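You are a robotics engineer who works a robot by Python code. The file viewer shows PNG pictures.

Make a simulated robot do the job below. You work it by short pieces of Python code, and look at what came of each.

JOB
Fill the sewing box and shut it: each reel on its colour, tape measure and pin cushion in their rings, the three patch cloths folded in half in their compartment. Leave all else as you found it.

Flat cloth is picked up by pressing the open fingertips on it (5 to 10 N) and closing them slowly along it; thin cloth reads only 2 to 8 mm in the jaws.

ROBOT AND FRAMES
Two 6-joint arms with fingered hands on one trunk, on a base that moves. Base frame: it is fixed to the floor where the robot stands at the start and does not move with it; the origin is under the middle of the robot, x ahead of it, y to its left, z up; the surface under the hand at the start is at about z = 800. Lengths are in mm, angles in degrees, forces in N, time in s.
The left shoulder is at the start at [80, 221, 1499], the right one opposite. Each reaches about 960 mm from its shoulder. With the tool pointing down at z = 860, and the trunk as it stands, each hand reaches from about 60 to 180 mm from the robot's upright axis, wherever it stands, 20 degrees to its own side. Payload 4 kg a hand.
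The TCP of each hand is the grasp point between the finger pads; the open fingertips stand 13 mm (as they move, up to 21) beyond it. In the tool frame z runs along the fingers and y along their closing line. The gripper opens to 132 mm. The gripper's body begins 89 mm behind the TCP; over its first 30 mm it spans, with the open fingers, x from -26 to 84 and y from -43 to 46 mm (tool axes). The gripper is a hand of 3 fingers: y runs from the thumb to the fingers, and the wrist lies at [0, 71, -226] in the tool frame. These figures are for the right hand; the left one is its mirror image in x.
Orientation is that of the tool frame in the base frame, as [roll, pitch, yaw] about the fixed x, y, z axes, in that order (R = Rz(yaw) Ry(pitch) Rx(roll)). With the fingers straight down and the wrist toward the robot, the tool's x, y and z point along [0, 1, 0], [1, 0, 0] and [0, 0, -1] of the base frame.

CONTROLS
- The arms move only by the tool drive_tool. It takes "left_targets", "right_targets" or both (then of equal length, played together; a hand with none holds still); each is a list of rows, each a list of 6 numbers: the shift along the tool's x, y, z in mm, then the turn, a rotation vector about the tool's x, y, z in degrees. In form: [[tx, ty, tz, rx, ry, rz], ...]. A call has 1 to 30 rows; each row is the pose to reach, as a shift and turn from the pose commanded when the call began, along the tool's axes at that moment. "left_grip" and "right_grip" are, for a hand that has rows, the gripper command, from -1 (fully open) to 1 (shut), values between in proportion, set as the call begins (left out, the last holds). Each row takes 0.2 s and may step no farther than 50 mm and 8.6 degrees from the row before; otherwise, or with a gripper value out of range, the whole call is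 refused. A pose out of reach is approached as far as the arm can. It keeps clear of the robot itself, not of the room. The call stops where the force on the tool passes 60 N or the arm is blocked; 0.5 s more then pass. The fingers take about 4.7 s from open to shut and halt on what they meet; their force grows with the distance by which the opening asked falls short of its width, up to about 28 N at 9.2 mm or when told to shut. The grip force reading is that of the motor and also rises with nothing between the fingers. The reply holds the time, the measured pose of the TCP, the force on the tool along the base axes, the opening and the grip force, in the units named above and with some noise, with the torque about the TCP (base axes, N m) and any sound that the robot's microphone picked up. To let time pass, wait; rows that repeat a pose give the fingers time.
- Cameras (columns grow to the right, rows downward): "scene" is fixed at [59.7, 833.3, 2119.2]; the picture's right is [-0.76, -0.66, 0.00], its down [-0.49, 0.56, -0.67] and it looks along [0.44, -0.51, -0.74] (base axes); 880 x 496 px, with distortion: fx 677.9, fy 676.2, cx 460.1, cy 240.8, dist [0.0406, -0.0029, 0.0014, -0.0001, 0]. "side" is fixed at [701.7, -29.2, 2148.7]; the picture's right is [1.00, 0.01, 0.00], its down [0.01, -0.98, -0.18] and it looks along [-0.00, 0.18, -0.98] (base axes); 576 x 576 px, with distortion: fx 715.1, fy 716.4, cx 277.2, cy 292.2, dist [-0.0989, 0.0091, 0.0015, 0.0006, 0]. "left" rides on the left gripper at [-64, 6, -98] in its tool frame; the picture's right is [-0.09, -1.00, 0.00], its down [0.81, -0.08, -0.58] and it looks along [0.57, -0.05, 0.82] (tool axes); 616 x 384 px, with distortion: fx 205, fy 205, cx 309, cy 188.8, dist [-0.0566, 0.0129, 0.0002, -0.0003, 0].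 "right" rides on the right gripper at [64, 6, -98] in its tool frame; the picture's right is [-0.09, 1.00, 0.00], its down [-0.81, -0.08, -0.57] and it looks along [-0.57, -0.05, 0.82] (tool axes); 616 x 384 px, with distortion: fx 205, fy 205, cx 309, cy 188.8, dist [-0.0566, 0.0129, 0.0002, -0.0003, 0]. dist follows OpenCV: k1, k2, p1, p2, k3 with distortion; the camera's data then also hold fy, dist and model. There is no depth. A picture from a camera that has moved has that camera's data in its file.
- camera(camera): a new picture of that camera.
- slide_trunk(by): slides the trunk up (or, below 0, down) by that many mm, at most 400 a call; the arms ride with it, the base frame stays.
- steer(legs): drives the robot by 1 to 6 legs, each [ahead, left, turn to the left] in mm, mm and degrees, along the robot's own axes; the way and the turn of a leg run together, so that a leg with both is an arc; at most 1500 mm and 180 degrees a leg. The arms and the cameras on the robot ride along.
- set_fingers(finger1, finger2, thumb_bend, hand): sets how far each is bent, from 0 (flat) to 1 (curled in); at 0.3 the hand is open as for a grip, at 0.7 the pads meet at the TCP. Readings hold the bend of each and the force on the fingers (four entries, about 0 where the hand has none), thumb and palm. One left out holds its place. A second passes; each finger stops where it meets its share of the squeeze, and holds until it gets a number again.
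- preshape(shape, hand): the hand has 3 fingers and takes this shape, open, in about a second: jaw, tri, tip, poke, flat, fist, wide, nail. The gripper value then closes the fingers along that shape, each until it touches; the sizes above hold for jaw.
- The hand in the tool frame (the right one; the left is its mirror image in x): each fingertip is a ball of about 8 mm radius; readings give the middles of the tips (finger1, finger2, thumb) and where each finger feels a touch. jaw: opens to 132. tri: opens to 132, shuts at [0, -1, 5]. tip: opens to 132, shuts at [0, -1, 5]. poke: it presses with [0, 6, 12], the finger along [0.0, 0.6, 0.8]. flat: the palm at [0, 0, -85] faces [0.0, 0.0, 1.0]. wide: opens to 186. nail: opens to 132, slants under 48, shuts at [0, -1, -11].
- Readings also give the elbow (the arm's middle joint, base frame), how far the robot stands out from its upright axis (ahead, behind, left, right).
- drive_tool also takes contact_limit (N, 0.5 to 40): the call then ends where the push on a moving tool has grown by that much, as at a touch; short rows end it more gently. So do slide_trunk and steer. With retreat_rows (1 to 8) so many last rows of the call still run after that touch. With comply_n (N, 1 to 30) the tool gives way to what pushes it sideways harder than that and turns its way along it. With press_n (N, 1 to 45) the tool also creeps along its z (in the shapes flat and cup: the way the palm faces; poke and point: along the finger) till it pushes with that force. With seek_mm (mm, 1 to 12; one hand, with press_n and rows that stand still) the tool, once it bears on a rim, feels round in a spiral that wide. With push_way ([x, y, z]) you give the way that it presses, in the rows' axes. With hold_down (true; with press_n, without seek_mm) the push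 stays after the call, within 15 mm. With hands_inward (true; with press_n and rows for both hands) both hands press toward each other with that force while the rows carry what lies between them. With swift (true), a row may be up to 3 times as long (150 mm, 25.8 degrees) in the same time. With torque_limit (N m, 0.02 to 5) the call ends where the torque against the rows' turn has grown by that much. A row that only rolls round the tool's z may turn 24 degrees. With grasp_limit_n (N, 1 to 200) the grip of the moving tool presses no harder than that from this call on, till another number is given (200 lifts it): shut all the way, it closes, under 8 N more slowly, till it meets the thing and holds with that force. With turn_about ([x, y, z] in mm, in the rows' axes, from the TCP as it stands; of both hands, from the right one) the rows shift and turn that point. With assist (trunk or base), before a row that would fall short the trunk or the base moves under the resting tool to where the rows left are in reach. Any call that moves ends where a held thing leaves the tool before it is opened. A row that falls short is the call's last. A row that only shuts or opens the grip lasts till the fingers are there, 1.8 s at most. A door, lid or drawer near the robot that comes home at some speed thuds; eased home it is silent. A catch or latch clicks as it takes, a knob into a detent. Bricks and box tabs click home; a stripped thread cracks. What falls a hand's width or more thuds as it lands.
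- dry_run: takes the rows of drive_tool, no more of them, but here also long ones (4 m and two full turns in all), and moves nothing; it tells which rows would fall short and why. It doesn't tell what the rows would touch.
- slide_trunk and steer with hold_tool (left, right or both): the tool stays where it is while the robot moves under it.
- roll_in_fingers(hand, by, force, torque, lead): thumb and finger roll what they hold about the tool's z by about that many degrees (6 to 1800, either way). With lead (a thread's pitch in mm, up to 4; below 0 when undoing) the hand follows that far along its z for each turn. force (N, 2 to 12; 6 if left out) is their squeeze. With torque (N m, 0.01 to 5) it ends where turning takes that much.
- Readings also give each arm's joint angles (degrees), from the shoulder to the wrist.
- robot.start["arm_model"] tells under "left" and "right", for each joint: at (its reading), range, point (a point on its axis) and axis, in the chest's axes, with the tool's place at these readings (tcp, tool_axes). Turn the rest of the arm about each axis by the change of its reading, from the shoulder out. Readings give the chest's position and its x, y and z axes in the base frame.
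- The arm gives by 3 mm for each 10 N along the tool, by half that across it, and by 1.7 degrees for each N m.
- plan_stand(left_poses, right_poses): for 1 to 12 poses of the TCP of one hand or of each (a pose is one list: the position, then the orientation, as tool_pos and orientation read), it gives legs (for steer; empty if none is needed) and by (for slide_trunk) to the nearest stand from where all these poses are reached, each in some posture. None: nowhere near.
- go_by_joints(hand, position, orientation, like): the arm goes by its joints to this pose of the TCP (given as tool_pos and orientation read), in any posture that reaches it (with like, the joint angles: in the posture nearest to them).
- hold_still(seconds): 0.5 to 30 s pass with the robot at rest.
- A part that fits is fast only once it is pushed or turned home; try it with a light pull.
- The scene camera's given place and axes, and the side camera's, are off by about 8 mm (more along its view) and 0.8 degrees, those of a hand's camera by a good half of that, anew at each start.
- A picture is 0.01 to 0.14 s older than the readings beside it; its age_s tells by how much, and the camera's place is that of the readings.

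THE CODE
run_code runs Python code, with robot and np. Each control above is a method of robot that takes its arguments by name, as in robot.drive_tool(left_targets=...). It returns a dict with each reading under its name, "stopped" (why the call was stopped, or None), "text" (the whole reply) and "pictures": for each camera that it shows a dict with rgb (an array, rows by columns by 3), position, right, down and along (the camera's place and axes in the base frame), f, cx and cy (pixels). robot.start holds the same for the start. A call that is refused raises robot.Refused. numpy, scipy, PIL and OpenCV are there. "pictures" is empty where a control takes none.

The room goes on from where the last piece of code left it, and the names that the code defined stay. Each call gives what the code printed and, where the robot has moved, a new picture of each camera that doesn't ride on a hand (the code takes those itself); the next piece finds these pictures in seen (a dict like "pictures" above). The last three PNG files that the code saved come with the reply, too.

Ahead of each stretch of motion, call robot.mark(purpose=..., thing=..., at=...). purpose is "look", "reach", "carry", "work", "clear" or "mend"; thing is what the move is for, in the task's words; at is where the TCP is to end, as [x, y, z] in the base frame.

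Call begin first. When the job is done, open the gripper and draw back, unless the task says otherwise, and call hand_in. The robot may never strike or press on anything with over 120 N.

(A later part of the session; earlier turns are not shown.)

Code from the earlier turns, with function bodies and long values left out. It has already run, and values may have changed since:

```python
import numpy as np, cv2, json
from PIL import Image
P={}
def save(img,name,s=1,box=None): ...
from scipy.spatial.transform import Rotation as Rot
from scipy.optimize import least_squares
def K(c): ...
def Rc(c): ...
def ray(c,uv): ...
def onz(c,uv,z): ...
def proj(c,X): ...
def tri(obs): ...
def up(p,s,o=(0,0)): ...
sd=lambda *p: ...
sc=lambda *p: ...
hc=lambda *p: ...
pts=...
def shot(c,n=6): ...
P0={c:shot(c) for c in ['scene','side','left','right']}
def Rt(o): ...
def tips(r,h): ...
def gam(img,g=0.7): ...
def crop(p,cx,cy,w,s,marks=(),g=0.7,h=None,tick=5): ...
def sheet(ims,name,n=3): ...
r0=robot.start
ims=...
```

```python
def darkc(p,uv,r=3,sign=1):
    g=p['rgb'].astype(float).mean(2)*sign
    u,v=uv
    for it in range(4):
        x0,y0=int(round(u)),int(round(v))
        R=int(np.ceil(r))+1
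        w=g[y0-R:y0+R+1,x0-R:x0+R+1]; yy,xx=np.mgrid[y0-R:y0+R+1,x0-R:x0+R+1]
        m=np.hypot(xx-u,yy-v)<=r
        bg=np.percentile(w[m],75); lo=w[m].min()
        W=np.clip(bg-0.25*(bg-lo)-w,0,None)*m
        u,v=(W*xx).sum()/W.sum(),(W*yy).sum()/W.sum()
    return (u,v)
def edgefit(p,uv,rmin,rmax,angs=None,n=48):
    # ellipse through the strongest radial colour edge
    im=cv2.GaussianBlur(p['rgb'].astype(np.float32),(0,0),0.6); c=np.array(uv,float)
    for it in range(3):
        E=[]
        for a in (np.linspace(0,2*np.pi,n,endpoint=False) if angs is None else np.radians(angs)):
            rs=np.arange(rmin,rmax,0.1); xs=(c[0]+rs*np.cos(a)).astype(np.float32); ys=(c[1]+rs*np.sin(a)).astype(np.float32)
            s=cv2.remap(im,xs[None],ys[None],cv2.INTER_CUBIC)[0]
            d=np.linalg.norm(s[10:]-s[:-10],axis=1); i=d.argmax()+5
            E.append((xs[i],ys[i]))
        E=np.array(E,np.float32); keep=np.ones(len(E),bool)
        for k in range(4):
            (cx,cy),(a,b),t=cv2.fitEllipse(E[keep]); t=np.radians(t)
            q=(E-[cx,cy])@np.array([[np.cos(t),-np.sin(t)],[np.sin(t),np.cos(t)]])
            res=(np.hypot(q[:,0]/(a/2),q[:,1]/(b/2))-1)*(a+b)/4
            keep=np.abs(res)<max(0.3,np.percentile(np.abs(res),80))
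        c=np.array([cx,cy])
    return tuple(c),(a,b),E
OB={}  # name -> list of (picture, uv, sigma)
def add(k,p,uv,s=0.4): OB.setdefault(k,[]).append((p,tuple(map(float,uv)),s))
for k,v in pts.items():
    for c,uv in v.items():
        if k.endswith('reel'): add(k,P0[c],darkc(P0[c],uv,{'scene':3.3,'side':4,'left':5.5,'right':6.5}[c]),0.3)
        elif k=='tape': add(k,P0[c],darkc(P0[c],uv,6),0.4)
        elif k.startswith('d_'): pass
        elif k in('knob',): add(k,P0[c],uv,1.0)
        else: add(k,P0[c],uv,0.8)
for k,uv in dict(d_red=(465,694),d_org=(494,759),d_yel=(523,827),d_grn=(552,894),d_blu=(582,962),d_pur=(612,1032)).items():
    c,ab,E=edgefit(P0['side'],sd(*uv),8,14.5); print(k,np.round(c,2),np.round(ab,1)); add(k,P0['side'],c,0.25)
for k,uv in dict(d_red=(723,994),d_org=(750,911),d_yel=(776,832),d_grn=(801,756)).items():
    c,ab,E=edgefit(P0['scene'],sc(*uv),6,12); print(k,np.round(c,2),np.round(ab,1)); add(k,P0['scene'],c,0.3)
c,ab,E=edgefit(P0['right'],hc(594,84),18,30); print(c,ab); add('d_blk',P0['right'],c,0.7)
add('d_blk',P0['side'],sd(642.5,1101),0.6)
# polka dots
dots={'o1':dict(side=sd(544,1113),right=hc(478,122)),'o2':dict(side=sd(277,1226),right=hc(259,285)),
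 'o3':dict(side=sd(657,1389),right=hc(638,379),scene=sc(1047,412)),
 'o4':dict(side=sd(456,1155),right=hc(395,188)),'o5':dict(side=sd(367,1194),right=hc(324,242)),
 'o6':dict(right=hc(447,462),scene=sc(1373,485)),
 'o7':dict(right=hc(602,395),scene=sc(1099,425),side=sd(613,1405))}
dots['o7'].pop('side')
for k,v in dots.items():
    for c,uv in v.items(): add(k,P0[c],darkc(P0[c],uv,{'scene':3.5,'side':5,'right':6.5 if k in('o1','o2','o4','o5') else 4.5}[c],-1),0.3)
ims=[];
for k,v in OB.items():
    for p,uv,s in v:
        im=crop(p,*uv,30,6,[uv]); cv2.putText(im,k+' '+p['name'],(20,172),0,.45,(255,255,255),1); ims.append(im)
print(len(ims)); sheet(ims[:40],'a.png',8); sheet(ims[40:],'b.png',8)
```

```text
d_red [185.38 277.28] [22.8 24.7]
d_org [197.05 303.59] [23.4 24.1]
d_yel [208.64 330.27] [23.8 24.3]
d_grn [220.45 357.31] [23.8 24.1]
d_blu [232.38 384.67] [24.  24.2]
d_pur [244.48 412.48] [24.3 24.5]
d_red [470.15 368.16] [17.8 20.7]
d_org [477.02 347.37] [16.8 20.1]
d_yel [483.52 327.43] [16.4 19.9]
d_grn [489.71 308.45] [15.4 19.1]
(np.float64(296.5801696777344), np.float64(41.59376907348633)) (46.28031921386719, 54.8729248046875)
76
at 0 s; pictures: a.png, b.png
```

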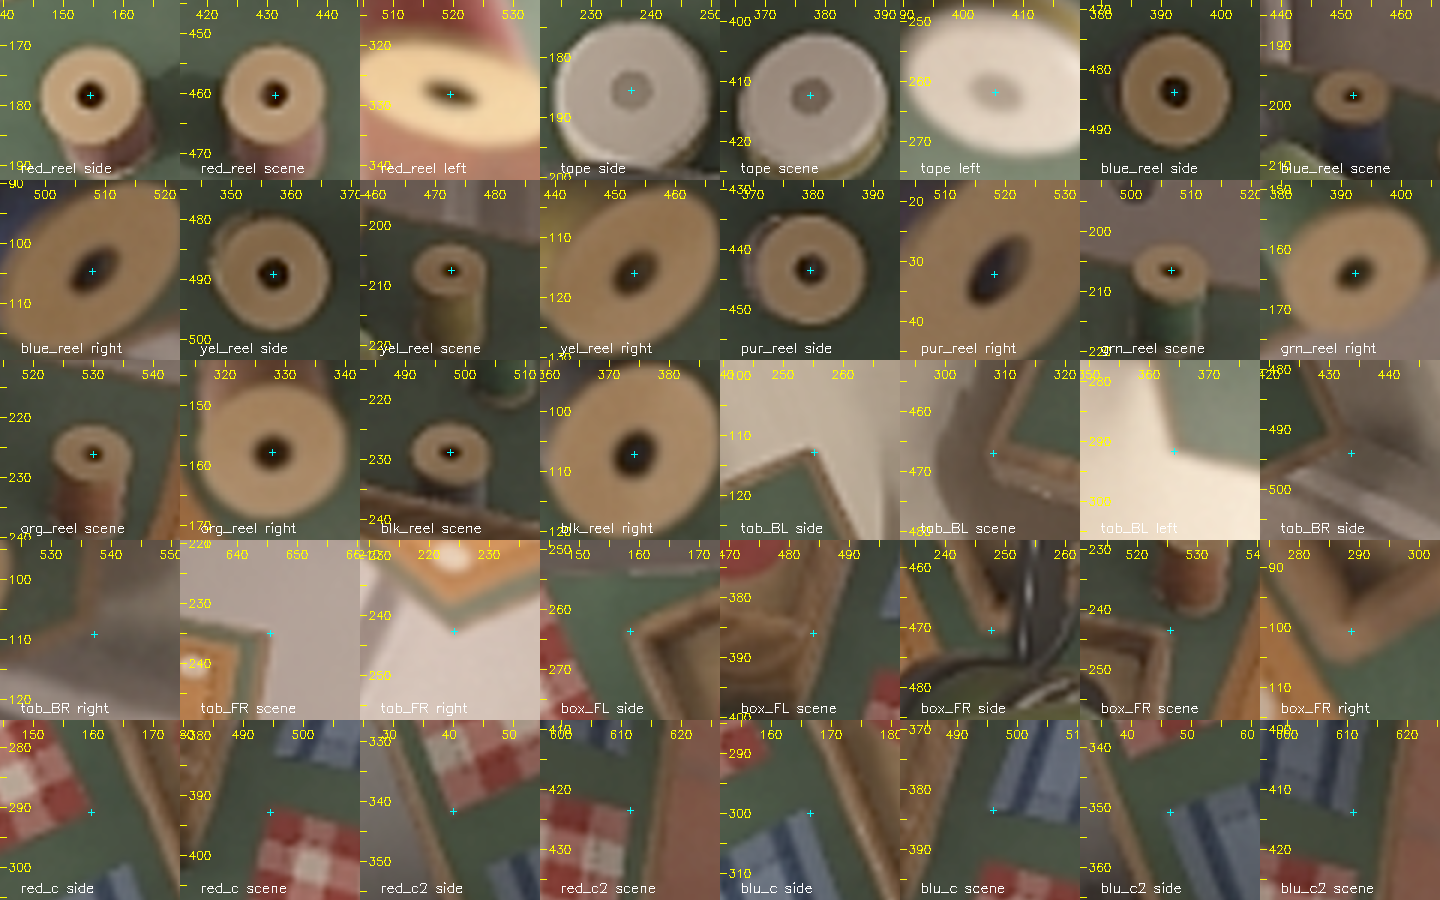

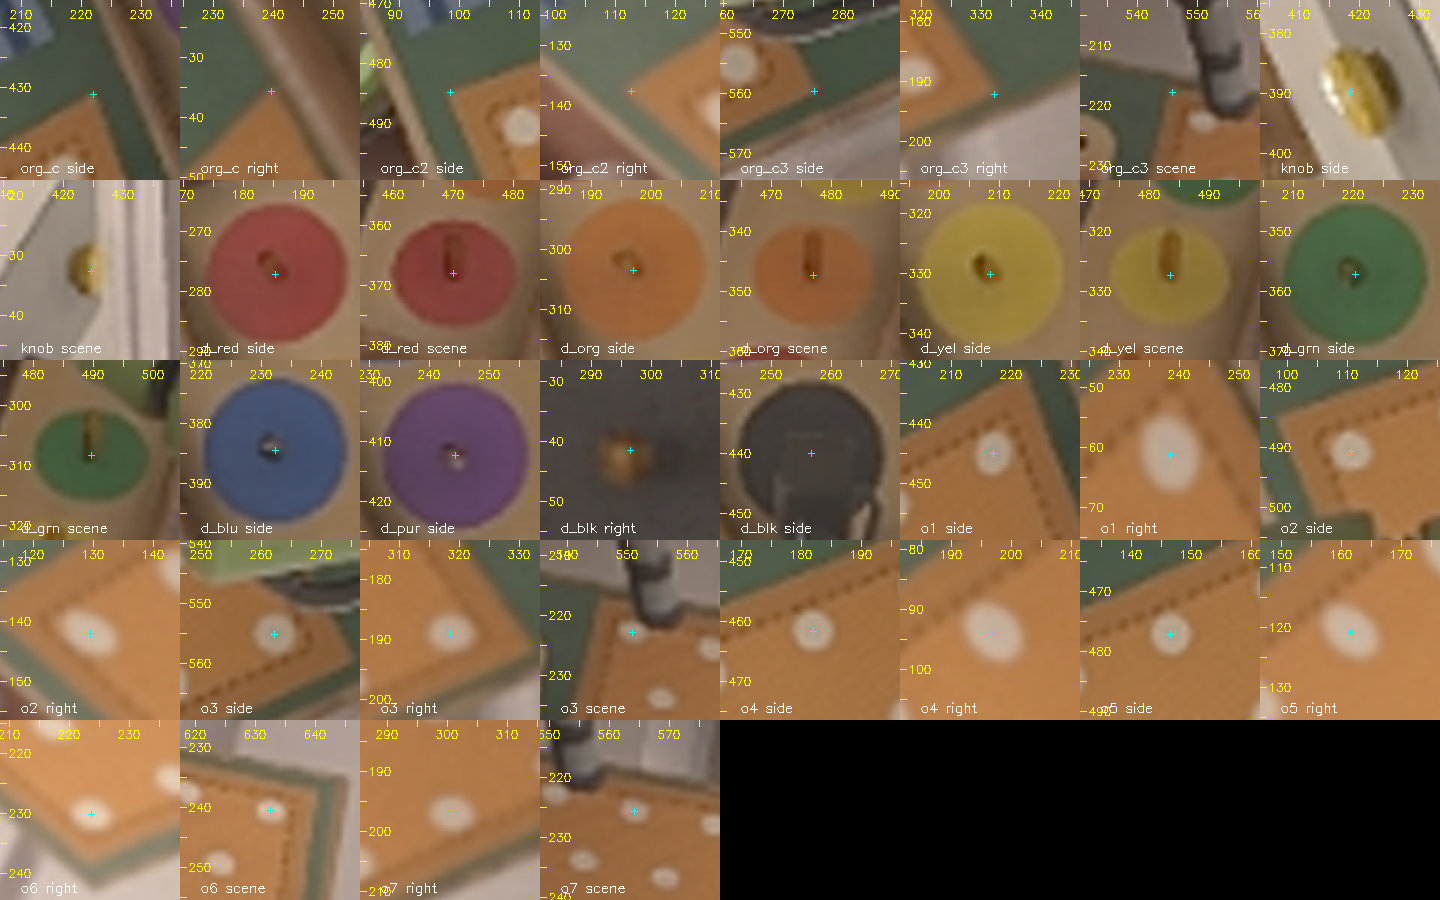

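```python
OB.pop('tab_BR'); OB.pop('knob')
OB['box_FR'][2]=(P0['right'],(288.7,105.3),1.0)
OB['d_blk'][0]=(P0['right'],(296.3,43.0),1.2)
KN=[] # known world points: (picture, X, uv, sigma)
TL,TR=tips(r0,'left'),tips(r0,'right')
for p,X,uv,s in [('scene',TL[1],(376.5,256.5),.7),('scene',TL[2],(428,306.8),.7),('scene',TR[0],(500.3,191.8),.7),('scene',TR[1],(506.5,186.5),.8),('scene',TR[2],(555,218.7),.7),
  ('side',TL[1],(334.8,258.5),1),('side',TL[0],(335,272.5),1),('side',TR[2],(207,489.3),1),
  ('left',TL[0],(189.5,150),2),('left',TL[1],(198,185),2),('left',TL[2],(435,187.5),2),
  ('right',TR[0],(424,154),2),('right',TR[1],(416.5,188),2),('right',TR[2],(188.5,189),2)]:
    KN.append((P0[p],X,uv,s))
CAMS=['scene','side','left','right']; CAL={c:np.zeros(6) for c in CAMS}
def cal(p,d=None):
    d=CAL[p['name']] if d is None else d
    R=Rc(p); q=dict(p); q['position']=np.array(p['position'])+R.T@d[:3]
    R2=Rot.from_rotvec(np.radians(d[3:])).as_matrix()@R
    q['right'],q['down'],q['along']=R2; return q
def fproj(pos,R,c,X):
    Y=R@(X-pos); x,y=Y[0]/Y[2],Y[1]/Y[2]; k1,k2,p1,p2,k3=c['dist']; r2=x*x+y*y; g=1+k1*r2+k2*r2*r2
    return np.array([c['f']*(x*g+2*p1*x*y+p2*(r2+2*x*x))+c['cx'],c['fy']*(y*g+p1*(r2+2*y*y)+2*p2*x*y)+c['cy']])
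DISC=['d_red','d_org','d_yel','d_grn','d_blu','d_pur','d_blk']
GROUPS=[([k for k in OB if k.endswith('reel')],0.3),([k for k in OB if k[0]=='o' and k[1].isdigit()]+['red_c','red_c2','blu_c','blu_c2','org_c','org_c2','org_c3'],0.7),(['tab_BL','tab_FR'],0.5),(['box_FL','box_FR'],0.3)]
W={}
def BA(verbose=True):
    names=[k for k in OB if k not in DISC]
    X0=[W[k] if k in W else tri([(cal(p),uv) for p,uv,s in OB[k]])[0] for k in names]
    x0=np.concatenate([CAL[c] for c in CAMS]+[W.get('disc',np.array([604,90,860,24.5,53.7]))]+X0)
    pics={id(p):p for v in OB.values() for p,_,_ in v}; pics.update({id(k[0]):k[0] for k in KN})
    R0={i:Rc(p) for i,p in pics.items()}
    def unpack(x):
        D={c:x[6*i:6*i+6] for i,c in enumerate(CAMS)}; d=x[24:29]; a=np.radians(d[3])
        Xs={k:x[29+3*i:32+3*i] for i,k in enumerate(names)}
        for i,k in enumerate(DISC): Xs[k]=d[:3]+(i-3)*d[4]*np.array([np.sin(a),-np.cos(a),0])
        return D,Xs
    def f(x,lab=None):
        D,Xs=unpack(x); dR={c:Rot.from_rotvec(np.radians(D[c][3:])).as_matrix() for c in CAMS}
        C={i:(p['position']+R0[i].T@D[p['name']][:3],dR[p['name']]@R0[i]) for i,p in pics.items()}
        res=[]
        for k,v in OB.items():
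            for p,uv,s in v:
                e=fproj(*C[id(p)],p,Xs[k])-uv; res+=list(e/s)
                if lab is not None: lab.append((k,p['name'],e,s))
        for p,X,uv,s in KN:
            e=fproj(*C[id(p)],p,X)-uv; res+=list(e/s)
            if lab is not None: lab.append(('known',p['name'],e,s))
        for c in CAMS:
            sg=np.array([5,5,9,.5,.5,.5])*(1 if c in('scene','side') else .6); res+=list(D[c]/sg)
        for g,s in GROUPS:
            z=np.array([Xs[k][2] for k in g if k in Xs]); res+=list((z-z.mean())/s)
        return np.array(res)
    o=least_squares(f,x0,loss='soft_l1',f_scale=1.5,x_scale='jac')
    D,Xs=unpack(o.x); CAL.update(D); W.update(Xs); W['disc']=o.x[24:29]
    cov=np.linalg.pinv(o.jac.T@o.jac); sdv=np.sqrt(np.diag(cov))
    if verbose:
        for i,c in enumerate(CAMS): print(c,D[c].round(2),sdv[6*i:6*i+6].round(2))
        print('disc',W['disc'].round(2),sdv[24:29].round(2),'cost',o.cost,len(o.fun))
        lab=[]; f(o.x,lab)
        for k,c,e,s in lab:
            if np.abs(e/s).max()>2: print(' res',k,c,e.round(1))
BA()
for k,v in W.items(): print(k,np.round(v,1))
```

```text
scene [ 7.28  3.01 15.01  0.15 -0.22 -0.16] [4.24 3.65 4.7  0.13 0.15 0.13]
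side [ 1.92 -1.3  -2.87  0.03 -0.07 -0.17] [4.   3.58 3.16 0.16 0.18 0.12]
left [-4.14  0.06 -3.14  0.11  0.17 -0.09] [1.13 0.89 1.14 0.24 0.24 0.18]
right [ 4.13 -1.41 -6.67 -0.08 -0.17  0.12] [0.83 0.78 1.03 0.17 0.16 0.12]
disc [601.17  86.92 856.82  24.41  54.04] [0.68 0.66 1.37 0.16 0.18] cost 17.440912146373265 221
red_reel [466.2 432.2 840.5]
tape [624.9 423.4 822.2]
blue_reel [ 911.1 -137.6  840.5]
yel_reel [ 847.7 -146.9  840.5]
pur_reel [889.2 -66.6 840.5]
grn_reel [ 781.9 -207.9  840.5]
org_reel [ 693.7 -191.3  840.5]
blk_reel [ 750.1 -130.   840.5]
tab_BL [657.5 587.6 797.4]
tab_FR [ 467.4 -395.6  797.5]
box_FL [483.4 256.2 869.2]
box_FR [ 653.6 -113.3  869.2]
red_c [477.3 219.7 801.6]
red_c2 [249.4 118.9 801.7]
blu_c [490.  201.1 801.6]
blu_c2 [262.5 101.1 801.7]
org_c [601.6 -46.  801.7]
org_c2 [ 374.2 -146.6  801.6]
org_c3 [ 701.2 -276.5  801.6]
o1 [593.1 -71.1 801.6]
o2 [ 397.  -156.1  801.8]
o3 [ 678.1 -268.4  801.7]
o4 [ 528.4 -101.9  801.7]
o5 [ 463.3 -130.7  801.7]
o6 [ 481.9 -353.3  801.8]
o7 [ 645.9 -282.9  801.6]
d_red [534.2 234.6 856.8]
d_org [556.5 185.3 856.8]
d_yel [578.8 136.1 856.8]
d_grn [601.2  86.9 856.8]
d_blu [623.5  37.7 856.8]
d_pur [645.8 -11.5 856.8]
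d_blk [668.2 -60.7 856.8]
disc [601.2  86.9 856.8  24.4  54. ]
at 0 s; pictures: none, as the robot has not moved
```

```python
TH=24.4; RT=Rot.from_euler('z',TH,degrees=True).as_matrix()
def T2B(p): return np.array(p,float)@RT.T
def B2T(p): return np.array(p,float)@RT
for k,v in W.items():
    if k!='disc': print(k,B2T(v).round(1))
C0={c:cal(P0[c]) for c in CAMS}
def ortho(c,z,u0,u1,v0,v1,s=1.6,g=0.7,grid=50):
    # picture: up = +u (away from robot), left = +v
    us=np.arange(u1,u0,-1/s); vs=np.arange(v1,v0,-1/s); V,U=np.meshgrid(vs,us)
    X=T2B(np.stack([U,V,np.full_like(U,z)],-1).reshape(-1,3))
    Y=(X-c['position'])@Rc(c).T; x,y=Y[:,0]/Y[:,2],Y[:,1]/Y[:,2]; k1,k2,p1,p2,k3=c['dist']; r2=x*x+y*y; gg=1+k1*r2+k2*r2*r2
    px=c['f']*(x*gg+2*p1*x*y+p2*(r2+2*x*x))+c['cx']; py=c['fy']*(y*gg+p1*(r2+2*y*y)+2*p2*x*y)+c['cy']; px[Y[:,2]<1]=-99
    im=cv2.remap(gam(c['rgb'],g),px.reshape(U.shape).astype(np.float32),py.reshape(U.shape).astype(np.float32),cv2.INTER_CUBIC)
    if grid:
        ov=im.copy()
        for u in np.arange(np.ceil(u0/grid)*grid,u1,grid):
            y=int(round((u1-u)*s)); cv2.line(ov,(0,y),(im.shape[1],y),(0,255,255),1); cv2.putText(im,'%d'%u,(2,y-2),0,.4,(255,255,0),1); cv2.putText(ov,'%d'%u,(2,y-2),0,.4,(255,255,0),1)
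        for v in np.arange(np.ceil(v0/grid)*grid,v1,grid):
            x=int(round((v1-v)*s)); cv2.line(ov,(x,0),(x,im.shape[0]),(0,255,255),1); cv2.putText(im,'%d'%v,(x+2,12),0,.4,(255,255,0),1); cv2.putText(ov,'%d'%v,(x+2,12),0,.4,(255,255,0),1)
        im=cv2.addWeighted(im,.7,ov,.3,0)
    return im
Image.fromarray(ortho(C0['side'],857,520,880,-420,80,3)).save('a.png')
Image.fromarray(ortho(C0['side'],801,230,900,-620,320,1.6)).save('b.png')
sf=lambda *p: up(p,2)
def t2(name,**o):
    X,e=tri([(C0[c],uv) for c,uv in o.items()]); print(name,B2T(X).round(0),e); return X
t2('main sw',side=sd(714,305),scene=sf(727,285))
t2('sw6',side=sd(976,852),scene=sf(836,104))
t2('fuse top L front',side=sd(712,72),scene=sf(664,200))
t2('fuse top L back',side=sd(893,3),scene=sf(562,178))
t2('lid top R',side=sd(1033,1012),scene=sc(492,95))
t2('lid R rim bottom',side=sd(945,1027),scene=sc(492,95))
t2('switch',side=sd(1160,1136),scene=sf(829,219))
t2('pincush',scene=sc(628,1205),left=hc(1068,541))
t2('box BL',scene=sc(318,956),left=hc(708,460))
t2('hinge',scene=sc(356,848),left=hc(687,382))
for n,p in dict(door_free_floor=(1410,782),door2=(1255,745)).items(): print(n,B2T(onz(C0['scene'],sf(*p),5)).round())
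```

```text
red_reel [603.1 201.  840.5]
tape [744.  127.4 822.2]
blue_reel [ 772.9 -501.7  840.5]
yel_reel [ 711.3 -484.   840.5]
pur_reel [ 782.3 -428.   840.5]
grn_reel [ 626.2 -512.3  840.5]
org_reel [ 552.7 -460.8  840.5]
blk_reel [ 629.4 -428.3  840.5]
tab_BL [841.5 263.5 797.4]
tab_FR [ 262.2 -553.3  797.5]
box_FL [546.1  33.6 869.2]
box_FR [ 548.4 -373.2  869.2]
red_c [525.4   3.  801.6]
red_c2 [276.2   5.2 801.7]
blu_c [529.3 -19.3 801.6]
blu_c2 [280.8 -16.4 801.7]
org_c [ 528.8 -290.4  801.7]
org_c2 [ 280.2 -288.1  801.6]
org_c3 [ 524.4 -541.5  801.6]
o1 [ 510.8 -309.8  801.6]
o2 [ 297.1 -306.2  801.8]
o3 [ 506.6 -524.5  801.7]
o4 [ 439.1 -311.   801.7]
o5 [ 368.  -310.5  801.7]
o6 [ 293.  -520.8  801.8]
o7 [ 471.3 -524.4  801.6]
d_red [583.3  -7.1 856.8]
d_org [583.4 -61.1 856.8]
d_yel [ 583.4 -115.1  856.8]
d_grn [ 583.4 -169.2  856.8]
d_blu [ 583.4 -223.2  856.8]
d_pur [ 583.4 -277.3  856.8]
d_blk [ 583.4 -331.3  856.8]
main sw [ 770.  -25. 1416.] [array([-0.2,  0.1]), array([-0.1, -0. ])]
sw6 [ 770. -289. 1416.] [array([-0.4,  0.3]), array([-0.3, -0.1])]
fuse top L front [ 788.   20. 1526.] [array([-0.7,  0.7]), array([-0.6, -0.2])]
fuse top L back [ 866.   19. 1527.] [array([-0.,  0.]), array([-0., -0.])]
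lid top R [ 820. -374. 1121.] [array([ 1.9, -1.5]), array([1.5, 0.2])]
lid R rim bottom [ 789. -353. 1142.] [array([ 13.8, -11.8]), array([11.6,  1.1])]
switch [ 849. -464. 1143.] [array([ 0.6, -0.4]), array([0.4, 0.1])]
pincush [599. 107. 827.] [array([ 0.9, -0.1]), array([-2.2,  0.1])]
box BL [797.  35. 865.] [array([-0.9, -0.5]), array([ 1.6, -0.1])]
hinge [798. -31. 871.] [array([-0.1, -0. ]), array([ 0.1, -0. ])]
door_free_floor [ -87. -650.    5.]
door2 [ 177. -647.    5.]
at 0 s; pictures: a.png, b.png
```

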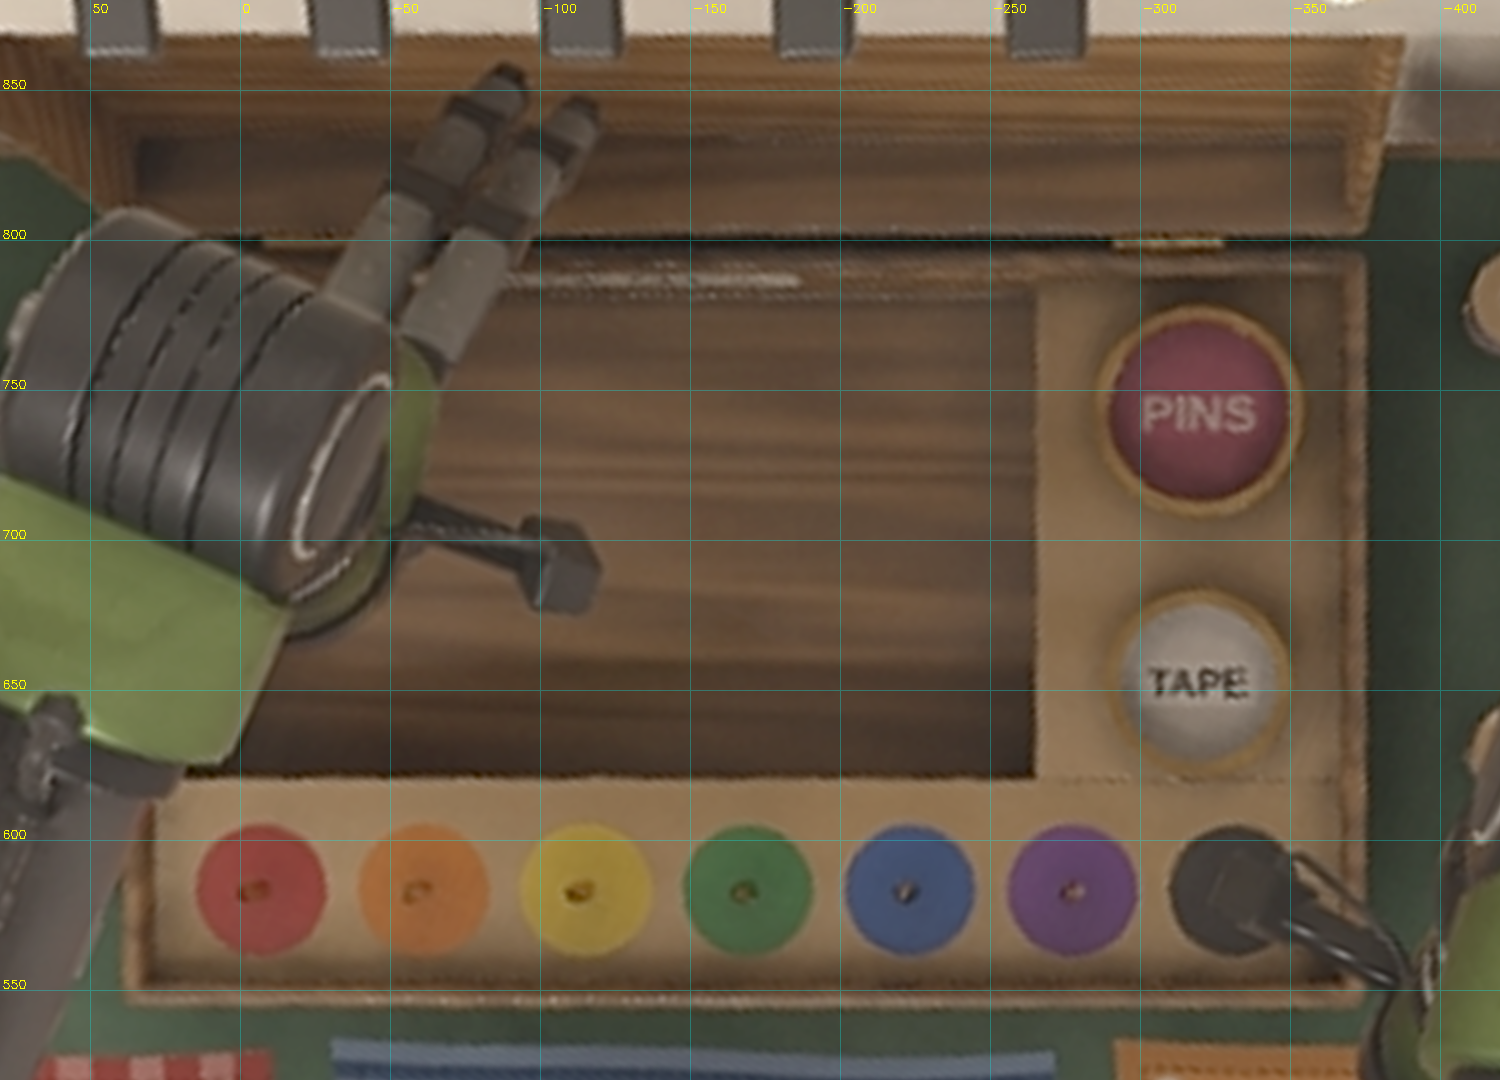

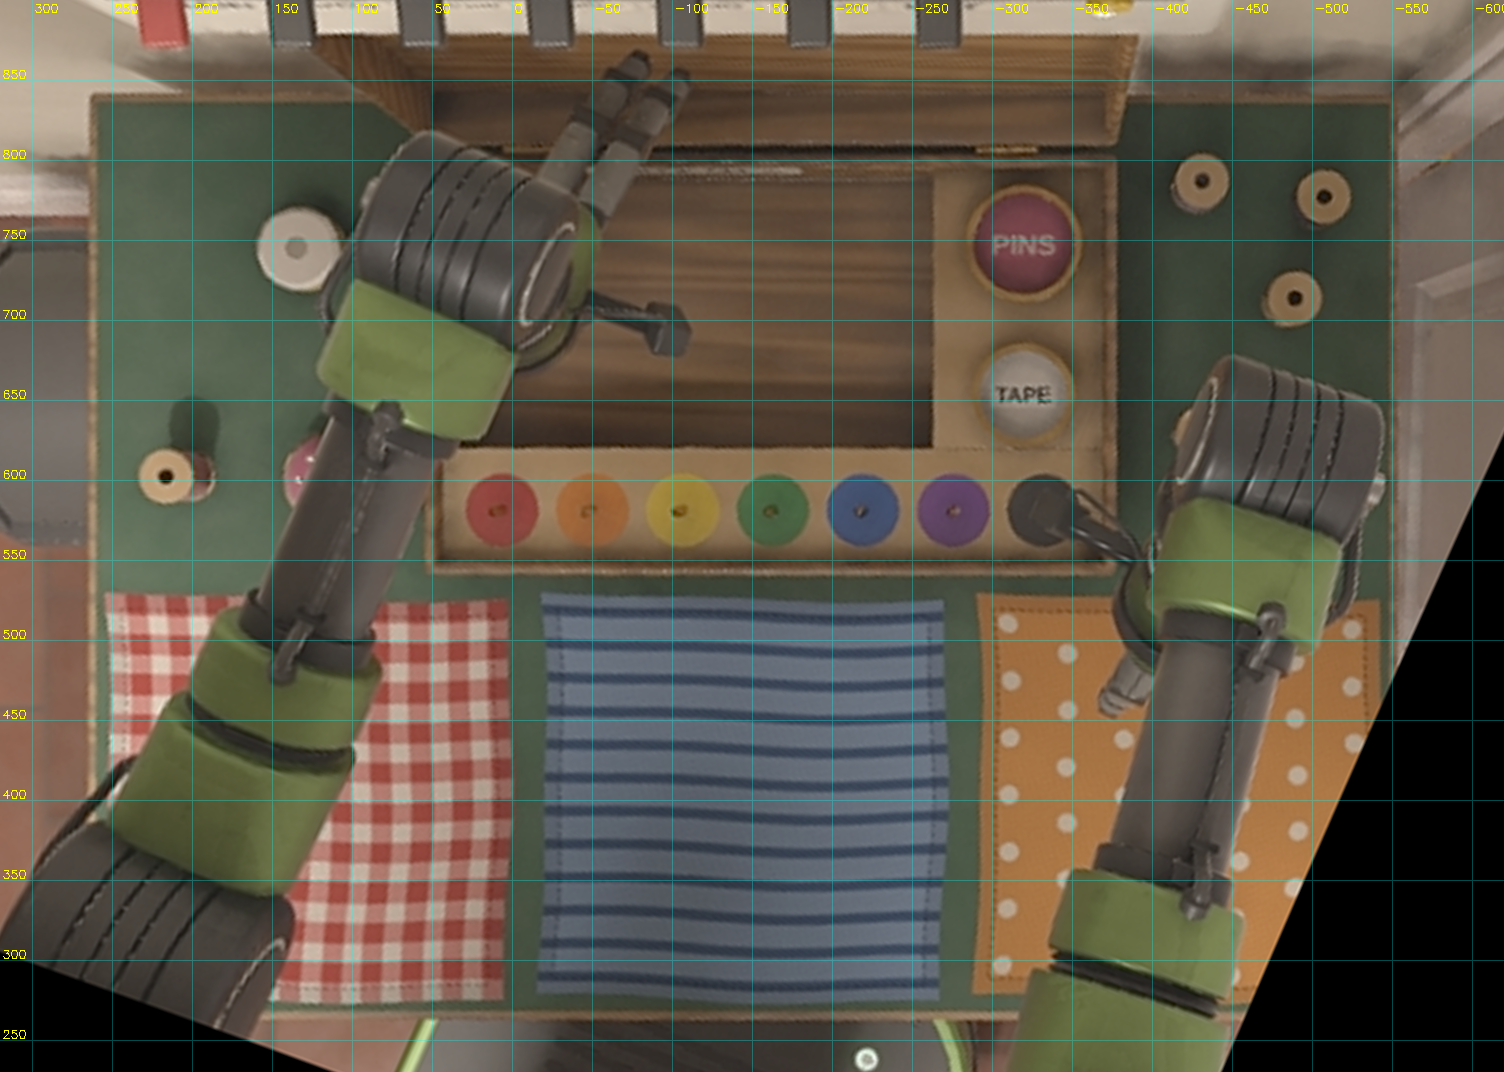

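```python
AM=robot.start['arm_model']; CH0=np.array(r0['chest position']); CA0=np.array(r0['chest axes'])
JI=[0,1,3,4,5,6]
def rod(a,t):
    c,s=np.cos(t),np.sin(t); x,y,z=a
    return np.array([[c+x*x*(1-c),x*y*(1-c)-z*s,x*z*(1-c)+y*s],[y*x*(1-c)+z*s,c+y*y*(1-c),y*z*(1-c)-x*s],[z*x*(1-c)-y*s,z*y*(1-c)+x*s,c+z*z*(1-c)]])
MOD={}
for h in ['left','right']:
    m=AM[h]; ax=np.array(m['axis'])[JI]@CA0; ax/=np.linalg.norm(ax,axis=1)[:,None]
    MOD[h]=dict(at=np.array(m['at'])[JI],rng=np.array(m['range'])[JI],pt=np.array(m['point'])[JI]@CA0+CH0,ax=ax,tcp=np.array(m['tcp'])@CA0+CH0,R=(np.array(m['tool_axes'])@CA0).T)
    print(h,MOD[h]['tcp'].round(1),r0[h+'_tool_pos'])
def fk(h,q):
    m=MOD[h]; R=np.eye(3); t=np.zeros(3); P_=[];A_=[]
    for i in range(6):
        p=R@m['pt'][i]+t; a=R@m['ax'][i]; P_.append(p);A_.append(a)
        Q=rod(a,np.radians(q[i]-m['at'][i])); R=Q@R; t=Q@(t-p)+p
    return R@m['tcp']+t,R@m['R'],np.array(P_),np.array(A_)
def Rz(a): return rod([0,0,1],np.radians(a))
def Ry(a): return rod([0,1,0],np.radians(a))
def Rx(a): return rod([1,0,0],np.radians(a))
def ik(h,p,R,q0,it=60):
    q=np.array(q0,float)
    for i in range(it):
        pp,RR,P_,A_=fk(h,q); e=np.r_[p-pp,200*Rot.from_matrix(R@RR.T).as_rotvec()]
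        if np.linalg.norm(e)<0.05: return q,True
        J=np.vstack([np.cross(A_,pp-P_).T,200*A_.T]); dq=np.degrees(np.linalg.solve(J.T@J+25*np.eye(6),J.T@e))
        q+=dq*min(1,20/np.abs(dq).max()); q[2]=max(q[2],1)
    return q,False
def marg(h,q): g=MOD[h]['rng']; return np.minimum(q-g[:,0],g[:,1]-q)
# stand=(u,v,heading in table axes,trunk shift); poses in table axes
def toR(st,p,R):
    Q=Rz(st[2]); return Q.T@(np.array(p,float)-[st[0],st[1],st[3]]),Q.T@R
def fromR(st,p): return np.array(p)@Rz(st[2]).T+[st[0],st[1],st[3]]
RN=np.array([[0,1,0],[1,0,0],[0,0,-1.]])
def ori(yaw,tilt=0,side=0): # yaw 0: fingers far, thumb near; 180: thumb far. tilt: fingers lean away from the robot
    return Rx(side)@Ry(-tilt)@Rz(yaw)@RN
def solve(h,st,p,R,q0=None):
    pr,Rr=toR(st,p,R)
    if q0 is not None: return ik(h,pr,Rr,q0)
    # closed-form style seed on the joint5~0 branch
    w=pr+Rr@np.array([0,71,-226]); s=MOD[h]['pt'][1]; b=np.degrees(np.arctan2(w[1]-s[1],w[0]-s[0]))*(1 if h=='left' else -1)
    y=np.degrees(np.arctan2(Rr[1,1],Rr[0,1]))-b*(1 if h=='left' else -1); y=(y+180)%360-180
    best=None
    for s5,s7 in [(0,0),(1,1),(-1,-1),(1,-1),(-1,1)]:
        q,ok=ik(h,pr,Rr,[b,35,50,35*s5,-70,s7*abs(y)*.9])
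        if ok and q[4]<0:
            q[3]=(q[3]+180)%360-180; q[5]=(q[5]+180)%360-180
            return q,True
    return q,False
for h in ['left','right']:
    for yaw in [0,30,60,90,120,150,170,-170,-150,-120,-90,-60,-30]:
        q,ok=solve(h,(0,0,0,-50),(480,221 if h=='left' else -221,885),ori(yaw)); print(h,yaw,ok,q.round(),marg(h,q).min().round())
```

```text
left [724.7 221.4 990.6] [728.5, 221.7, 987.6]
right [ 665.4 -135.3  987.7] [669.2, -135.0, 984.9]
left 0 True [   0.   14.   85.   -0. -139.   -0.] -24.0
left 30 True [   4.   13.   87.   23. -134.   37.] -19.0
left 60 True [   8.    9.   92.   37. -122.   66.] -7.0
left 90 True [  10.    4.   98.   41. -105.   90.] 10.0
left 120 True [ 10.  -2. 104.  37. -87. 114.] 28.0
left 150 True [  6.  -6. 109.  24. -70. 143.] 29.0
left 170 True [  2.  -7. 110.   9. -64. 167.] 5.0
left -170 True [  -2.   -7.  110.   -9.  -64. -167.] 5.0
left -150 True [  -6.   -6.  109.  -24.  -70. -143.] 29.0
left -120 True [  -9.   -2.  104.  -37.  -87. -114.] 28.0
left -90 True [ -10.    4.   98.  -41. -105.  -90.] 10.0
left -60 True [  -8.    9.   92.  -37. -122.  -66.] -7.0
left -30 True [  -4.   13.   87.  -23. -134.  -37.] -19.0
right 0 True [   0.   14.   85.   -0. -139.   -0.] -24.0
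right 30 True [  -4.   13.   87.  -23. -134.  -37.] -19.0
right 60 True [  -8.    9.   92.  -37. -122.  -66.] -7.0
right 90 True [ -10.    4.   98.  -41. -105.  -90.] 10.0
right 120 True [ -10.   -2.  104.  -37.  -87. -114.] 28.0
right 150 True [  -6.   -6.  109.  -24.  -70. -143.] 29.0
right 170 True [  -2.   -8.  110.   -9.  -64. -167.] 5.0
right -170 True [  2.  -8. 110.   9. -64. 167.] 5.0
right -150 True [  6.  -6. 109.  24. -70. 143.] 29.0
right -120 True [ 10.  -2. 104.  37. -87. 114.] 28.0
right -90 True [  10.    4.   98.   41. -105.   90.] 10.0
right -60 True [   8.    9.   92.   37. -122.   66.] -7.0
right -30 True [   4.   13.   87.   23. -134.   37.] -19.0
at 0 s; pictures: none, as the robot has not moved
```

```python
from scipy.spatial.transform import Slerp
from scipy.interpolate import CubicSpline, PchipInterpolator
S=dict(robot.start)
def upd(r):
    global LAST
    LAST=r
    for k,v in r.items():
        if k not in('pictures',): S[k]=v
    return r
def pose(h): return B2T(S[h+'_tool_pos']),RT.T@Rt(S[h+'_orientation'])
def stand():
    x,y,a=S['robot x, y, heading']; p=B2T([x,y,0]); return (p[0],p[1],a-TH,S['chest position'][2]-CH0[2])
def qnow(h): return np.array(S[h+'_joint angles'])[JI]
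# obstacles as boxes in table axes
def dbox(P_,lo,hi): 
    d=np.maximum(np.maximum(np.array(lo)-P_,P_-np.array(hi)),0); return np.linalg.norm(d,axis=-1)
HINGE=np.array([799.,0,871]); LIDA=[96.]
def lidframe(P_,ang):
    a=np.radians(ang); ea=np.array([-np.cos(a),0,np.sin(a)]); en=np.array([np.sin(a),0,np.cos(a)]); Q=P_-HINGE
    return np.stack([Q@ea,Q[:,1],Q@en],-1)
def obst(P_):
    L=lidframe(P_,LIDA[0])
    o=dict(table=dbox(P_,(262,-553,760),(841,263,800)),wall=866-P_[:,0],door=P_[:,1]+640,fuse=np.minimum(dbox(P_,(786,-375,1300),(870,22,1530)),dbox(P_,(765,-340,1400),(800,-10,1432))),
      lid=np.min([dbox(L,(0,-374,36),(254,35,45)),dbox(L,(0,-374,0),(254,-366,45)),dbox(L,(0,27,0),(254,35,45)),dbox(L,(246,-374,0),(254,35,45)),dbox(L,(0,-374,0),(10,35,45))],0),
      knob=dbox(L,(254,-182,10),(284,-157,35)),
      wsw=dbox(P_,(840,-475,1130),(870,-455,1155)),
      box=np.min([dbox(P_,(546,-374,800),(554,35,869)),dbox(P_,(788,-374,800),(796,35,869)),dbox(P_,(546,-374,800),(796,-366,869)),dbox(P_,(546,27,800),(796,35,869)),dbox(P_,(546,-374,800),(621,35,857)),dbox(P_,(546,-374,800),(796,-265,857))],0))
    return o
def spheres(h,st,q,p,R,gap):
    _,_,P_,A_=fk(h,q); P_=fromR(st,P_); A_=A_@Rz(st[2]).T; sx=1 if h=='right' else -1; out=[]
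    for t in np.linspace(0,1,6): out.append((*(P_[1]*(1-t)+P_[2]*t),58))
    for t in np.linspace(0.1,.9,6): out.append((*(P_[2]*(1-t)+P_[4]*t),48))
    for t in(-1,1): out.append((*(P_[4]+t*18*A_[4]),54))
    g=gap/2+8
    loc=[(0,35,-180,42),(0,5,-135,46),(0,0,-112,40),(sx*64,6,-100,20),(sx*45,6,-125,12)]
    for x,s in[(12,1),(-12,1),(0,-1)]:
        loc+=[(x,s*g,9,8),(x,s*(g+3),-15,10),(x,s*(g*.6+24),-45,12),(x,s*32,-85,14)]
    for l in loc: out.append((*(p+R@np.array(l[:3])),l[3]))
    return np.array(out)
def check(paths,st=None,gap=55,q0=None,show=True):
    st=st or stand(); sp={}; qe={}
    for h,pa in paths.items():
        q=qnow(h) if not q0 or h not in q0 else q0[h]; mm=np.full(6,999.); cl={}; sp[h]=[]; bad=[]; dq=0
        for i,(p,R) in enumerate(pa):
            q2,ok=solve(h,st,p,R,q); dq=max(dq,np.abs(q2-q).max()) if i else dq; q=q2
            if not ok: bad.append(i)
            mm=np.minimum(mm,marg(h,q)); s=spheres(h,st,q,p,R,gap); sp[h].append(s)
            for k,d in obst(s[:,:3]).items():
                d=d-s[:,3]
                if k not in cl or d.min()<cl[k][0]: cl[k]=(round(float(d.min())),i,int(d.argmin()))
        qe[h]=q
        if show: print(h,'rows',len(pa),'noIK',bad,'margin',mm.round(),'maxdq',round(dq),'q',q.round(),{k:v for k,v in cl.items() if v[0]<60})
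    for h in['left','right']:
        if h not in sp and st==stand(): sp[h]=[spheres(h,st,qnow(h),*pose(h),S[h+'_finger_gap'])]*len(list(paths.values())[0])
    if len(sp)==2 and show:
        d=[(np.linalg.norm(a[:,None,:3]-b[None,:,:3],axis=-1)-a[:,None,3]-b[None,:,3]).min() for a,b in zip(sp['left'],sp['right'])]; print(' arm-arm',round(min(d)),int(np.argmin(d)))
    return qe
def dense(wps,rad=30,n=600):
    # polyline with rounded corners; turn spread along the legs
    Pp=np.array([w[0] for w in wps],float); Rs=Rot.from_matrix([w[1] for w in wps])
    L=np.array([max(np.linalg.norm(Pp[i+1]-Pp[i]),np.degrees((Rs[i+1]*Rs[i].inv()).magnitude())*5.5,1e-3) for i in range(len(wps)-1)]); s=np.r_[0,np.cumsum(L)]
    t=np.linspace(0,s[-1],n); p=np.stack([np.interp(t,s,Pp[:,k]) for k in range(3)],1); R=Slerp(s,Rs)(t)
    for i in range(1,len(wps)-1):
        r=rad[i-1] if hasattr(rad,'__len__') else rad; r=min(r,L[i-1]*.5 if i>1 else L[0]*.9,L[i]*.5 if i<len(wps)-2 else L[i]*.9)
        m=np.abs(t-s[i])<r
        if r<=0 or not m.any(): continue
        a=Pp[i]+(Pp[i-1]-Pp[i])*r/L[i-1]; b=Pp[i]+(Pp[i+1]-Pp[i])*r/L[i]; w=((t[m]-s[i]+r)/(2*r))[:,None]
        p[m]=(1-w)**2*a+2*w*(1-w)*Pp[i]+w*w*b
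    return t,p,R
def ease(n,a=2.5):
    v=np.minimum(1,np.minimum((np.arange(n)+.8)/a,(n-np.arange(n)-.2)/a)); return np.cumsum(v)/v.sum()
def nrows(L,step): 
    n=1
    while L*np.diff(np.r_[0,ease(n)]).max()>step: n+=1
    return n
def mkpaths(W_,step=42,rad=30,n=None,start=None):
    D={h:dense([(start or {}).get(h,pose(h))]+list(w),rad) for h,w in W_.items()}
    n=n or max(nrows(d[0][-1],step) for d in D.values()); out={}
    for h,(t,p,R) in D.items():
        s=np.clip(ease(n)*t[-1],0,t[-1]); out[h]=list(zip(np.stack([np.interp(s,t,p[:,k]) for k in range(3)],1),Slerp(t,R)(s).as_matrix()))
    return out
def torows(h,pa,org=None):
    p0,R0=org or pose(h); return [[float(x) for x in np.r_[R0.T@(p-p0),np.degrees(Rot.from_matrix(R0.T@R).as_rotvec())]] for p,R in pa]
def G(mm): return float(np.clip(1-2*mm/132,-1,1))
def rep(hs=('left','right')):
    print('t',S['time_s'],'stopped:',S['stopped'],{k:v for k,v in LAST.items() if 'sound' in k or 'heard' in k})
    for h in hs:
        p,R=pose(h); print(' ',h,p.round(1),'yaw %.1f'%np.degrees(np.arctan2(R[1,1],R[0,1])),'z',R[:,2].round(3),'F',B2T(S[h+'_wrist_force']).round(1),'gap',S[h+'_finger_gap'],'gf',S[h+'_finger_force'],S[h+'_finger forces'],'q',qnow(h).round())
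def run(paths,grip=None,**kw):
    a={h+'_targets':torows(h,pa) for h,pa in paths.items()}
    for h,g in (grip or {}).items(): a[h+'_grip']=g
    r=upd(robot.drive_tool(**a,**kw)); rep(list(paths)); return r
def dry(paths): 
    print(robot.dry_run(**{h+'_targets':torows(h,pa) for h,pa in paths.items()})['text'])
def mark(pu,th,p): robot.mark(purpose=pu,thing=th,at=[float(round(x,1)) for x in T2B(p)])
ST=(140,-145,0,0)
def tst(h,p,yaw,tilt=0,gap=55,st=ST):
    q,ok=solve(h,st,p,ori(yaw,tilt)); print(p,yaw,tilt,end=' '); check({h:[(np.array(p,float),ori(yaw,tilt))]},st,gap,{h:q})
for p,y in [((553,-461,836),145),((711,-484,836),120),((626,-512,836),135),((773,-502,836),145),((782,-428,836),158),((629,-428,836),155),((583,-61,894),175),((583,-331,894),160),((583,-331,950),160)]: tst('right',p,y)
for p,y in [((603,201,836),-130),((583,-7,894),-170),((744,127,825),-150),((653,-320,885),-190),((599,107,825),-150),((743,-320,885),-190)]: tst('left',p,y,gap=65)
print('cloth')
for dz in(0,40):
  for vc in(130,-143,-416):
    tst('left',(403,vc+100,810),0,st=(140,-145,0,dz)); tst('right',(403,vc-100,810),0,st=(140,-145,0,dz))
for n,p in dict(leg_top=(225,305),leg_low=(0,430),shelf=(100,330)).items(): print(n,[B2T(onz(C0['right'],hc(*p),z)).round() for z in(0,300,600)])
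```

```text
(553, -461, 836) 145 0 right rows 1 noIK [] margin [ 96.  51.  47. 144.  65.  24.] maxdq 0 q [  11.  -15.  100.  -20.  -50. -148.] {'table': (19, 0, 19), 'box': (45, 0, 25)}
(711, -484, 836) 120 0 right rows 1 noIK [] margin [100.  80.  67. 128.  54.  57.] maxdq 0 q [   7.   14.   69.  -36.  -61. -115.] {'table': (19, 0, 19), 'box': (54, 0, 25)}
(626, -512, 836) 135 0 right rows 1 noIK [] margin [ 92.  65.  60. 140.  63.  31.] maxdq 0 q [  15.   -1.   87.  -24.  -52. -141.] {'table': (19, 0, 19)}
(773, -502, 836) 145 0 right rows 1 noIK [] margin [ 96.  88.  55. 142.  71.  28.] maxdq 0 q [  11.   22.   57.  -22.  -44. -144.] {'table': (19, 0, 19), 'wall': (44, 0, 29)}
(782, -428, 836) 158 0 right rows 1 noIK [] margin [103.  87.  57. 147.  73.  19.] maxdq 0 q [   4.   21.   59.  -17.  -42. -153.] {'table': (19, 0, 19), 'wall': (30, 0, 29), 'lid': (15, 0, 15), 'box': (17, 0, 25)}
(629, -428, 836) 155 0 right rows 1 noIK [] margin [102.  61.  56. 147.  66.  18.] maxdq 0 q [   5.   -5.   91.  -17.  -49. -154.] {'table': (19, 0, 19), 'box': (15, 0, 25)}
(583, -61, 894) 175 0 right rows 1 noIK [] margin [ 60.  73.  60. 132.  45.  48.] maxdq 0 q [ -47.    7.   87.  -32.  -70. -124.] {'box': (8, 0, 19)}
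(583, -331, 894) 160 0 right rows 1 noIK [] margin [ 96.  54.  39. 142.  53.  28.] maxdq 0 q [ -11.  -12.  108.  -22.  -62. -144.] {'box': (8, 0, 23)}
(583, -331, 950) 160 0 right rows 1 noIK [] margin [ 96.  54.  30. 143.  44.  24.] maxdq 0 q [ -11.  -12.  117.  -21.  -71. -148.] {}
(603, 201, 836) -130 0 left rows 1 noIK [] margin [ 95.  61.  56. 136.  59.  40.] maxdq 0 q [  12.   -5.   91.  -28.  -56. -132.] {'table': (19, 0, 19)}
(583, -7, 894) -170 0 left rows 1 noIK [] margin [ 89.  55.  40. 144.  54.  24.] maxdq 0 q [ -18.  -11.  107.  -20.  -61. -148.] {'box': (8, 0, 19)}
(744, 127, 825) -150 0 left rows 1 noIK [] margin [105.  81.  63. 139.  69.  32.] maxdq 0 q [   2.   15.   65.  -25.  -46. -140.] {'table': (8, 0, 19), 'box': (45, 0, 21)}
(653, -320, 885) -190 0 left rows 1 noIK [] margin [ 60.  90.  59. 136.  60.  38.] maxdq 0 q [ -47.   24.   61.  -28.  -55. -134.] {'box': (11, 0, 19)}
(599, 107, 825) -150 0 left rows 1 noIK [] margin [106.  57.  54. 139.  64.  33.] maxdq 0 q [  -1.   -9.   93.  -25.  -51. -139.] {'table': (8, 0, 19), 'box': (25, 0, 21)}
(743, -320, 885) -190 0 left rows 1 noIK [] margin [ 67.  83.  31. 135.  73.  39.] maxdq 0 q [ -40.   41.   33.  -29.  -42. -133.] {'lid': (9, 0, 27), 'box': (1, 0, 27)}
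cloth
(403, 230, 810) 0 0 left rows 1 noIK [] margin [ 76.  55.  54. 142.  -0. 137.] maxdq 0 q [  31.  -11.   93.  -22. -115.  -35.] {'table': (-7, 0, 19)}
(403, 30, 810) 0 0 right rows 1 noIK [] margin [ 50.  83.  58. 131.  16. 116.] maxdq 0 q [-57.  17.  60.  33. -99.  56.] {'table': (-7, 0, 19)}
(403, -43, 810) 0 0 left rows 1 noIK [] margin [ 82.  52.  52. 146.  -2. 144.] maxdq 0 q [ -25.  -14.   95.   18. -117.   28.] {'table': (-7, 0, 19)}
(403, -243, 810) 0 0 right rows 1 noIK [] margin [ 81.  53.  52. 146.  -2. 143.] maxdq 0 q [ -26.  -13.   95.   18. -117.   29.] {'table': (-7, 0, 19)}
(403, -316, 810) 0 0 left rows 1 noIK [] margin [ 50.  82.  59. 131.  15. 116.] maxdq 0 q [ -57.   16.   61.   33. -100.   56.] {'table': (-7, 0, 19)}
(403, -516, 810) 0 0 right rows 1 noIK [] margin [ 76.  54.  54. 143.  -1. 138.] maxdq 0 q [  31.  -12.   93.  -21. -116.  -34.] {'table': (-7, 0, 19), 'door': (55, 0, 13)}
(403, 230, 810) 0 0 left rows 1 noIK [] margin [ 76.  57.  63. 143.   6. 140.] maxdq 0 q [  31.   -9.   84.  -21. -109.  -32.] {'table': (-7, 0, 19)}
(403, 30, 810) 0 0 right rows 1 noIK [] margin [ 50.  87.  45. 131.  24. 121.] maxdq 0 q [-57.  21.  47.  33. -91.  51.] {'table': (-7, 0, 19)}
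(403, -43, 810) 0 0 left rows 1 noIK [] margin [ 82.  54.  61. 147.   4. 146.] maxdq 0 q [ -25.  -12.   86.   17. -111.   26.] {'table': (-7, 0, 19)}
(403, -243, 810) 0 0 right rows 1 noIK [] margin [ 81.  55.  61. 147.   4. 145.] maxdq 0 q [ -26.  -11.   86.   17. -111.   27.] {'table': (-7, 0, 19)}
(403, -316, 810) 0 0 left rows 1 noIK [] margin [ 50.  86.  46. 131.  23. 121.] maxdq 0 q [-57.  20.  48.  33. -92.  51.] {'table': (-7, 0, 19)}
(403, -516, 810) 0 0 right rows 1 noIK [] margin [ 76.  56.  63. 144.   6. 141.] maxdq 0 q [  31.  -10.   84.  -20. -109.  -31.] {'table': (-7, 0, 19), 'door': (55, 0, 13)}
leg_top [array([-682., -194.,    0.]), array([-331., -234.,  300.]), array([  20., -275.,  600.])]
leg_low [array([-1957.,   -62.,     0.]), array([-1254.,  -139.,   300.]), array([-551., -216.,  600.])]
shelf [array([-1126.,   -38.,     0.]), array([-653., -121.,  300.]), array([-179., -205.,  600.])]
at 0 s; pictures: none, as the robot has not moved
```

```python
def carryover(p,R,st_to,st_from):
    pr,Rr=toR(st_to,p,R); return fromR(st_from,pr),Rz(st_from[2])@Rr
def jpath(h,goal,n,st=None,warp=None):
    st=st or stand(); p0,R0=pose(h); qa,_=solve(h,st,p0,R0,qnow(h)); qb,ok=solve(h,st,*goal); assert ok
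    out=[]
    for s in ease(n):
        w=np.full(6,s) if warp is None else warp(s)
        p,R,_,_=fk(h,qa+(qb-qa)*w); out.append((fromR(st,p),Rz(st[2])@R))
    print(h,qa.round(),qb.round()); return out
def steps(h,pa):
    a=[pose(h)]+pa; return round(max(np.linalg.norm(a[i+1][0]-a[i][0]) for i in range(len(pa))),1),round(max(np.degrees(Rot.from_matrix(a[i][1].T@a[i+1][1]).magnitude()) for i in range(len(pa))),1)
gR=carryover((553,-461,925),ori(145),ST,stand()); gL=carryover((603,201,925),ori(-130),ST,stand())
pa={'left':jpath('left',gL,24),'right':jpath('right',gR,24)}
check(pa,gap=132)
for h in pa: print(h,steps(h,pa[h]),[tuple(p.round()) for p,R in pa[h][::3]])
dry(pa)
```

```text
left [   0.   37.   58.    0. -107.    0.] [  12.   -5.  107.  -25.  -70. -140.]
right [  -8.   56.   21.    5. -117.    8.] [  11.  -15.  116.  -17.  -64. -154.]
left rows 24 noIK [] margin [ 95.  61.  40. 139.   8.  32.] maxdq 6 q [  12.   -5.  107.  -25.  -70. -140.] {'wall': (36, 0, 19), 'fuse': (53, 0, 12), 'lid': (20, 0, 19), 'box': (14, 13, 27)}
right rows 24 noIK [] margin [ 96.  51.  21. 147.  -1.  18.] maxdq 7 q [  11.  -15.  116.  -17.  -64. -154.] {'table': (30, 13, 27), 'box': (48, 11, 23)}
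 arm-arm 194 0
left (np.float64(20.1), np.float64(6.5)) [(np.float64(755.0), np.float64(-99.0), np.float64(986.0)), (np.float64(746.0), np.float64(-93.0), np.float64(972.0)), (np.float64(727.0), np.float64(-81.0), np.float64(959.0)), (np.float64(700.0), np.float64(-60.0), np.float64(947.0)), (np.float64(668.0), np.float64(-32.0), np.float64(934.0)), (np.float64(635.0), np.float64(6.0), np.float64(924.0)), (np.float64(603.0), np.float64(52.0), np.float64(919.0)), (np.float64(574.0), np.float64(104.0), np.float64(921.0))]
right (np.float64(25.8), np.float64(7.6)) [(np.float64(551.0), np.float64(-399.0), np.float64(982.0)), (np.float64(559.0), np.float64(-406.0), np.float64(944.0)), (np.float64(548.0), np.float64(-409.0), np.float64(916.0)), (np.float64(516.0), np.float64(-411.0), np.float64(898.0)), (np.float64(466.0), np.float64(-412.0), np.float64(887.0)), (np.float64(405.0), np.float64(-418.0), np.float64(883.0)), (np.float64(337.0), np.float64(-431.0), np.float64(889.0)), (np.float64(269.0), np.float64(-451.0), np.float64(912.0))]
right hand would fall short: row 1, 2 (row 1: joint 5 at its end (1 is at the shoulder); short by 4.0 mm and 2.0 degrees; another posture of the arm reaches the last pose; with assist the robot looks for a place from which the rows are in reach)
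left fingertips at the last pose, as now bent (base frame): [[406.0, 296.0, 921.0], [424.0, 281.0, 921.0], [511.0, 403.0, 922.0]]
right fingertips at the last pose, as now bent (base frame): [[342.0, -284.0, 921.0], [355.0, -265.0, 922.0], [470.0, -360.0, 923.0]]
at 0 s; pictures: scene, side
```

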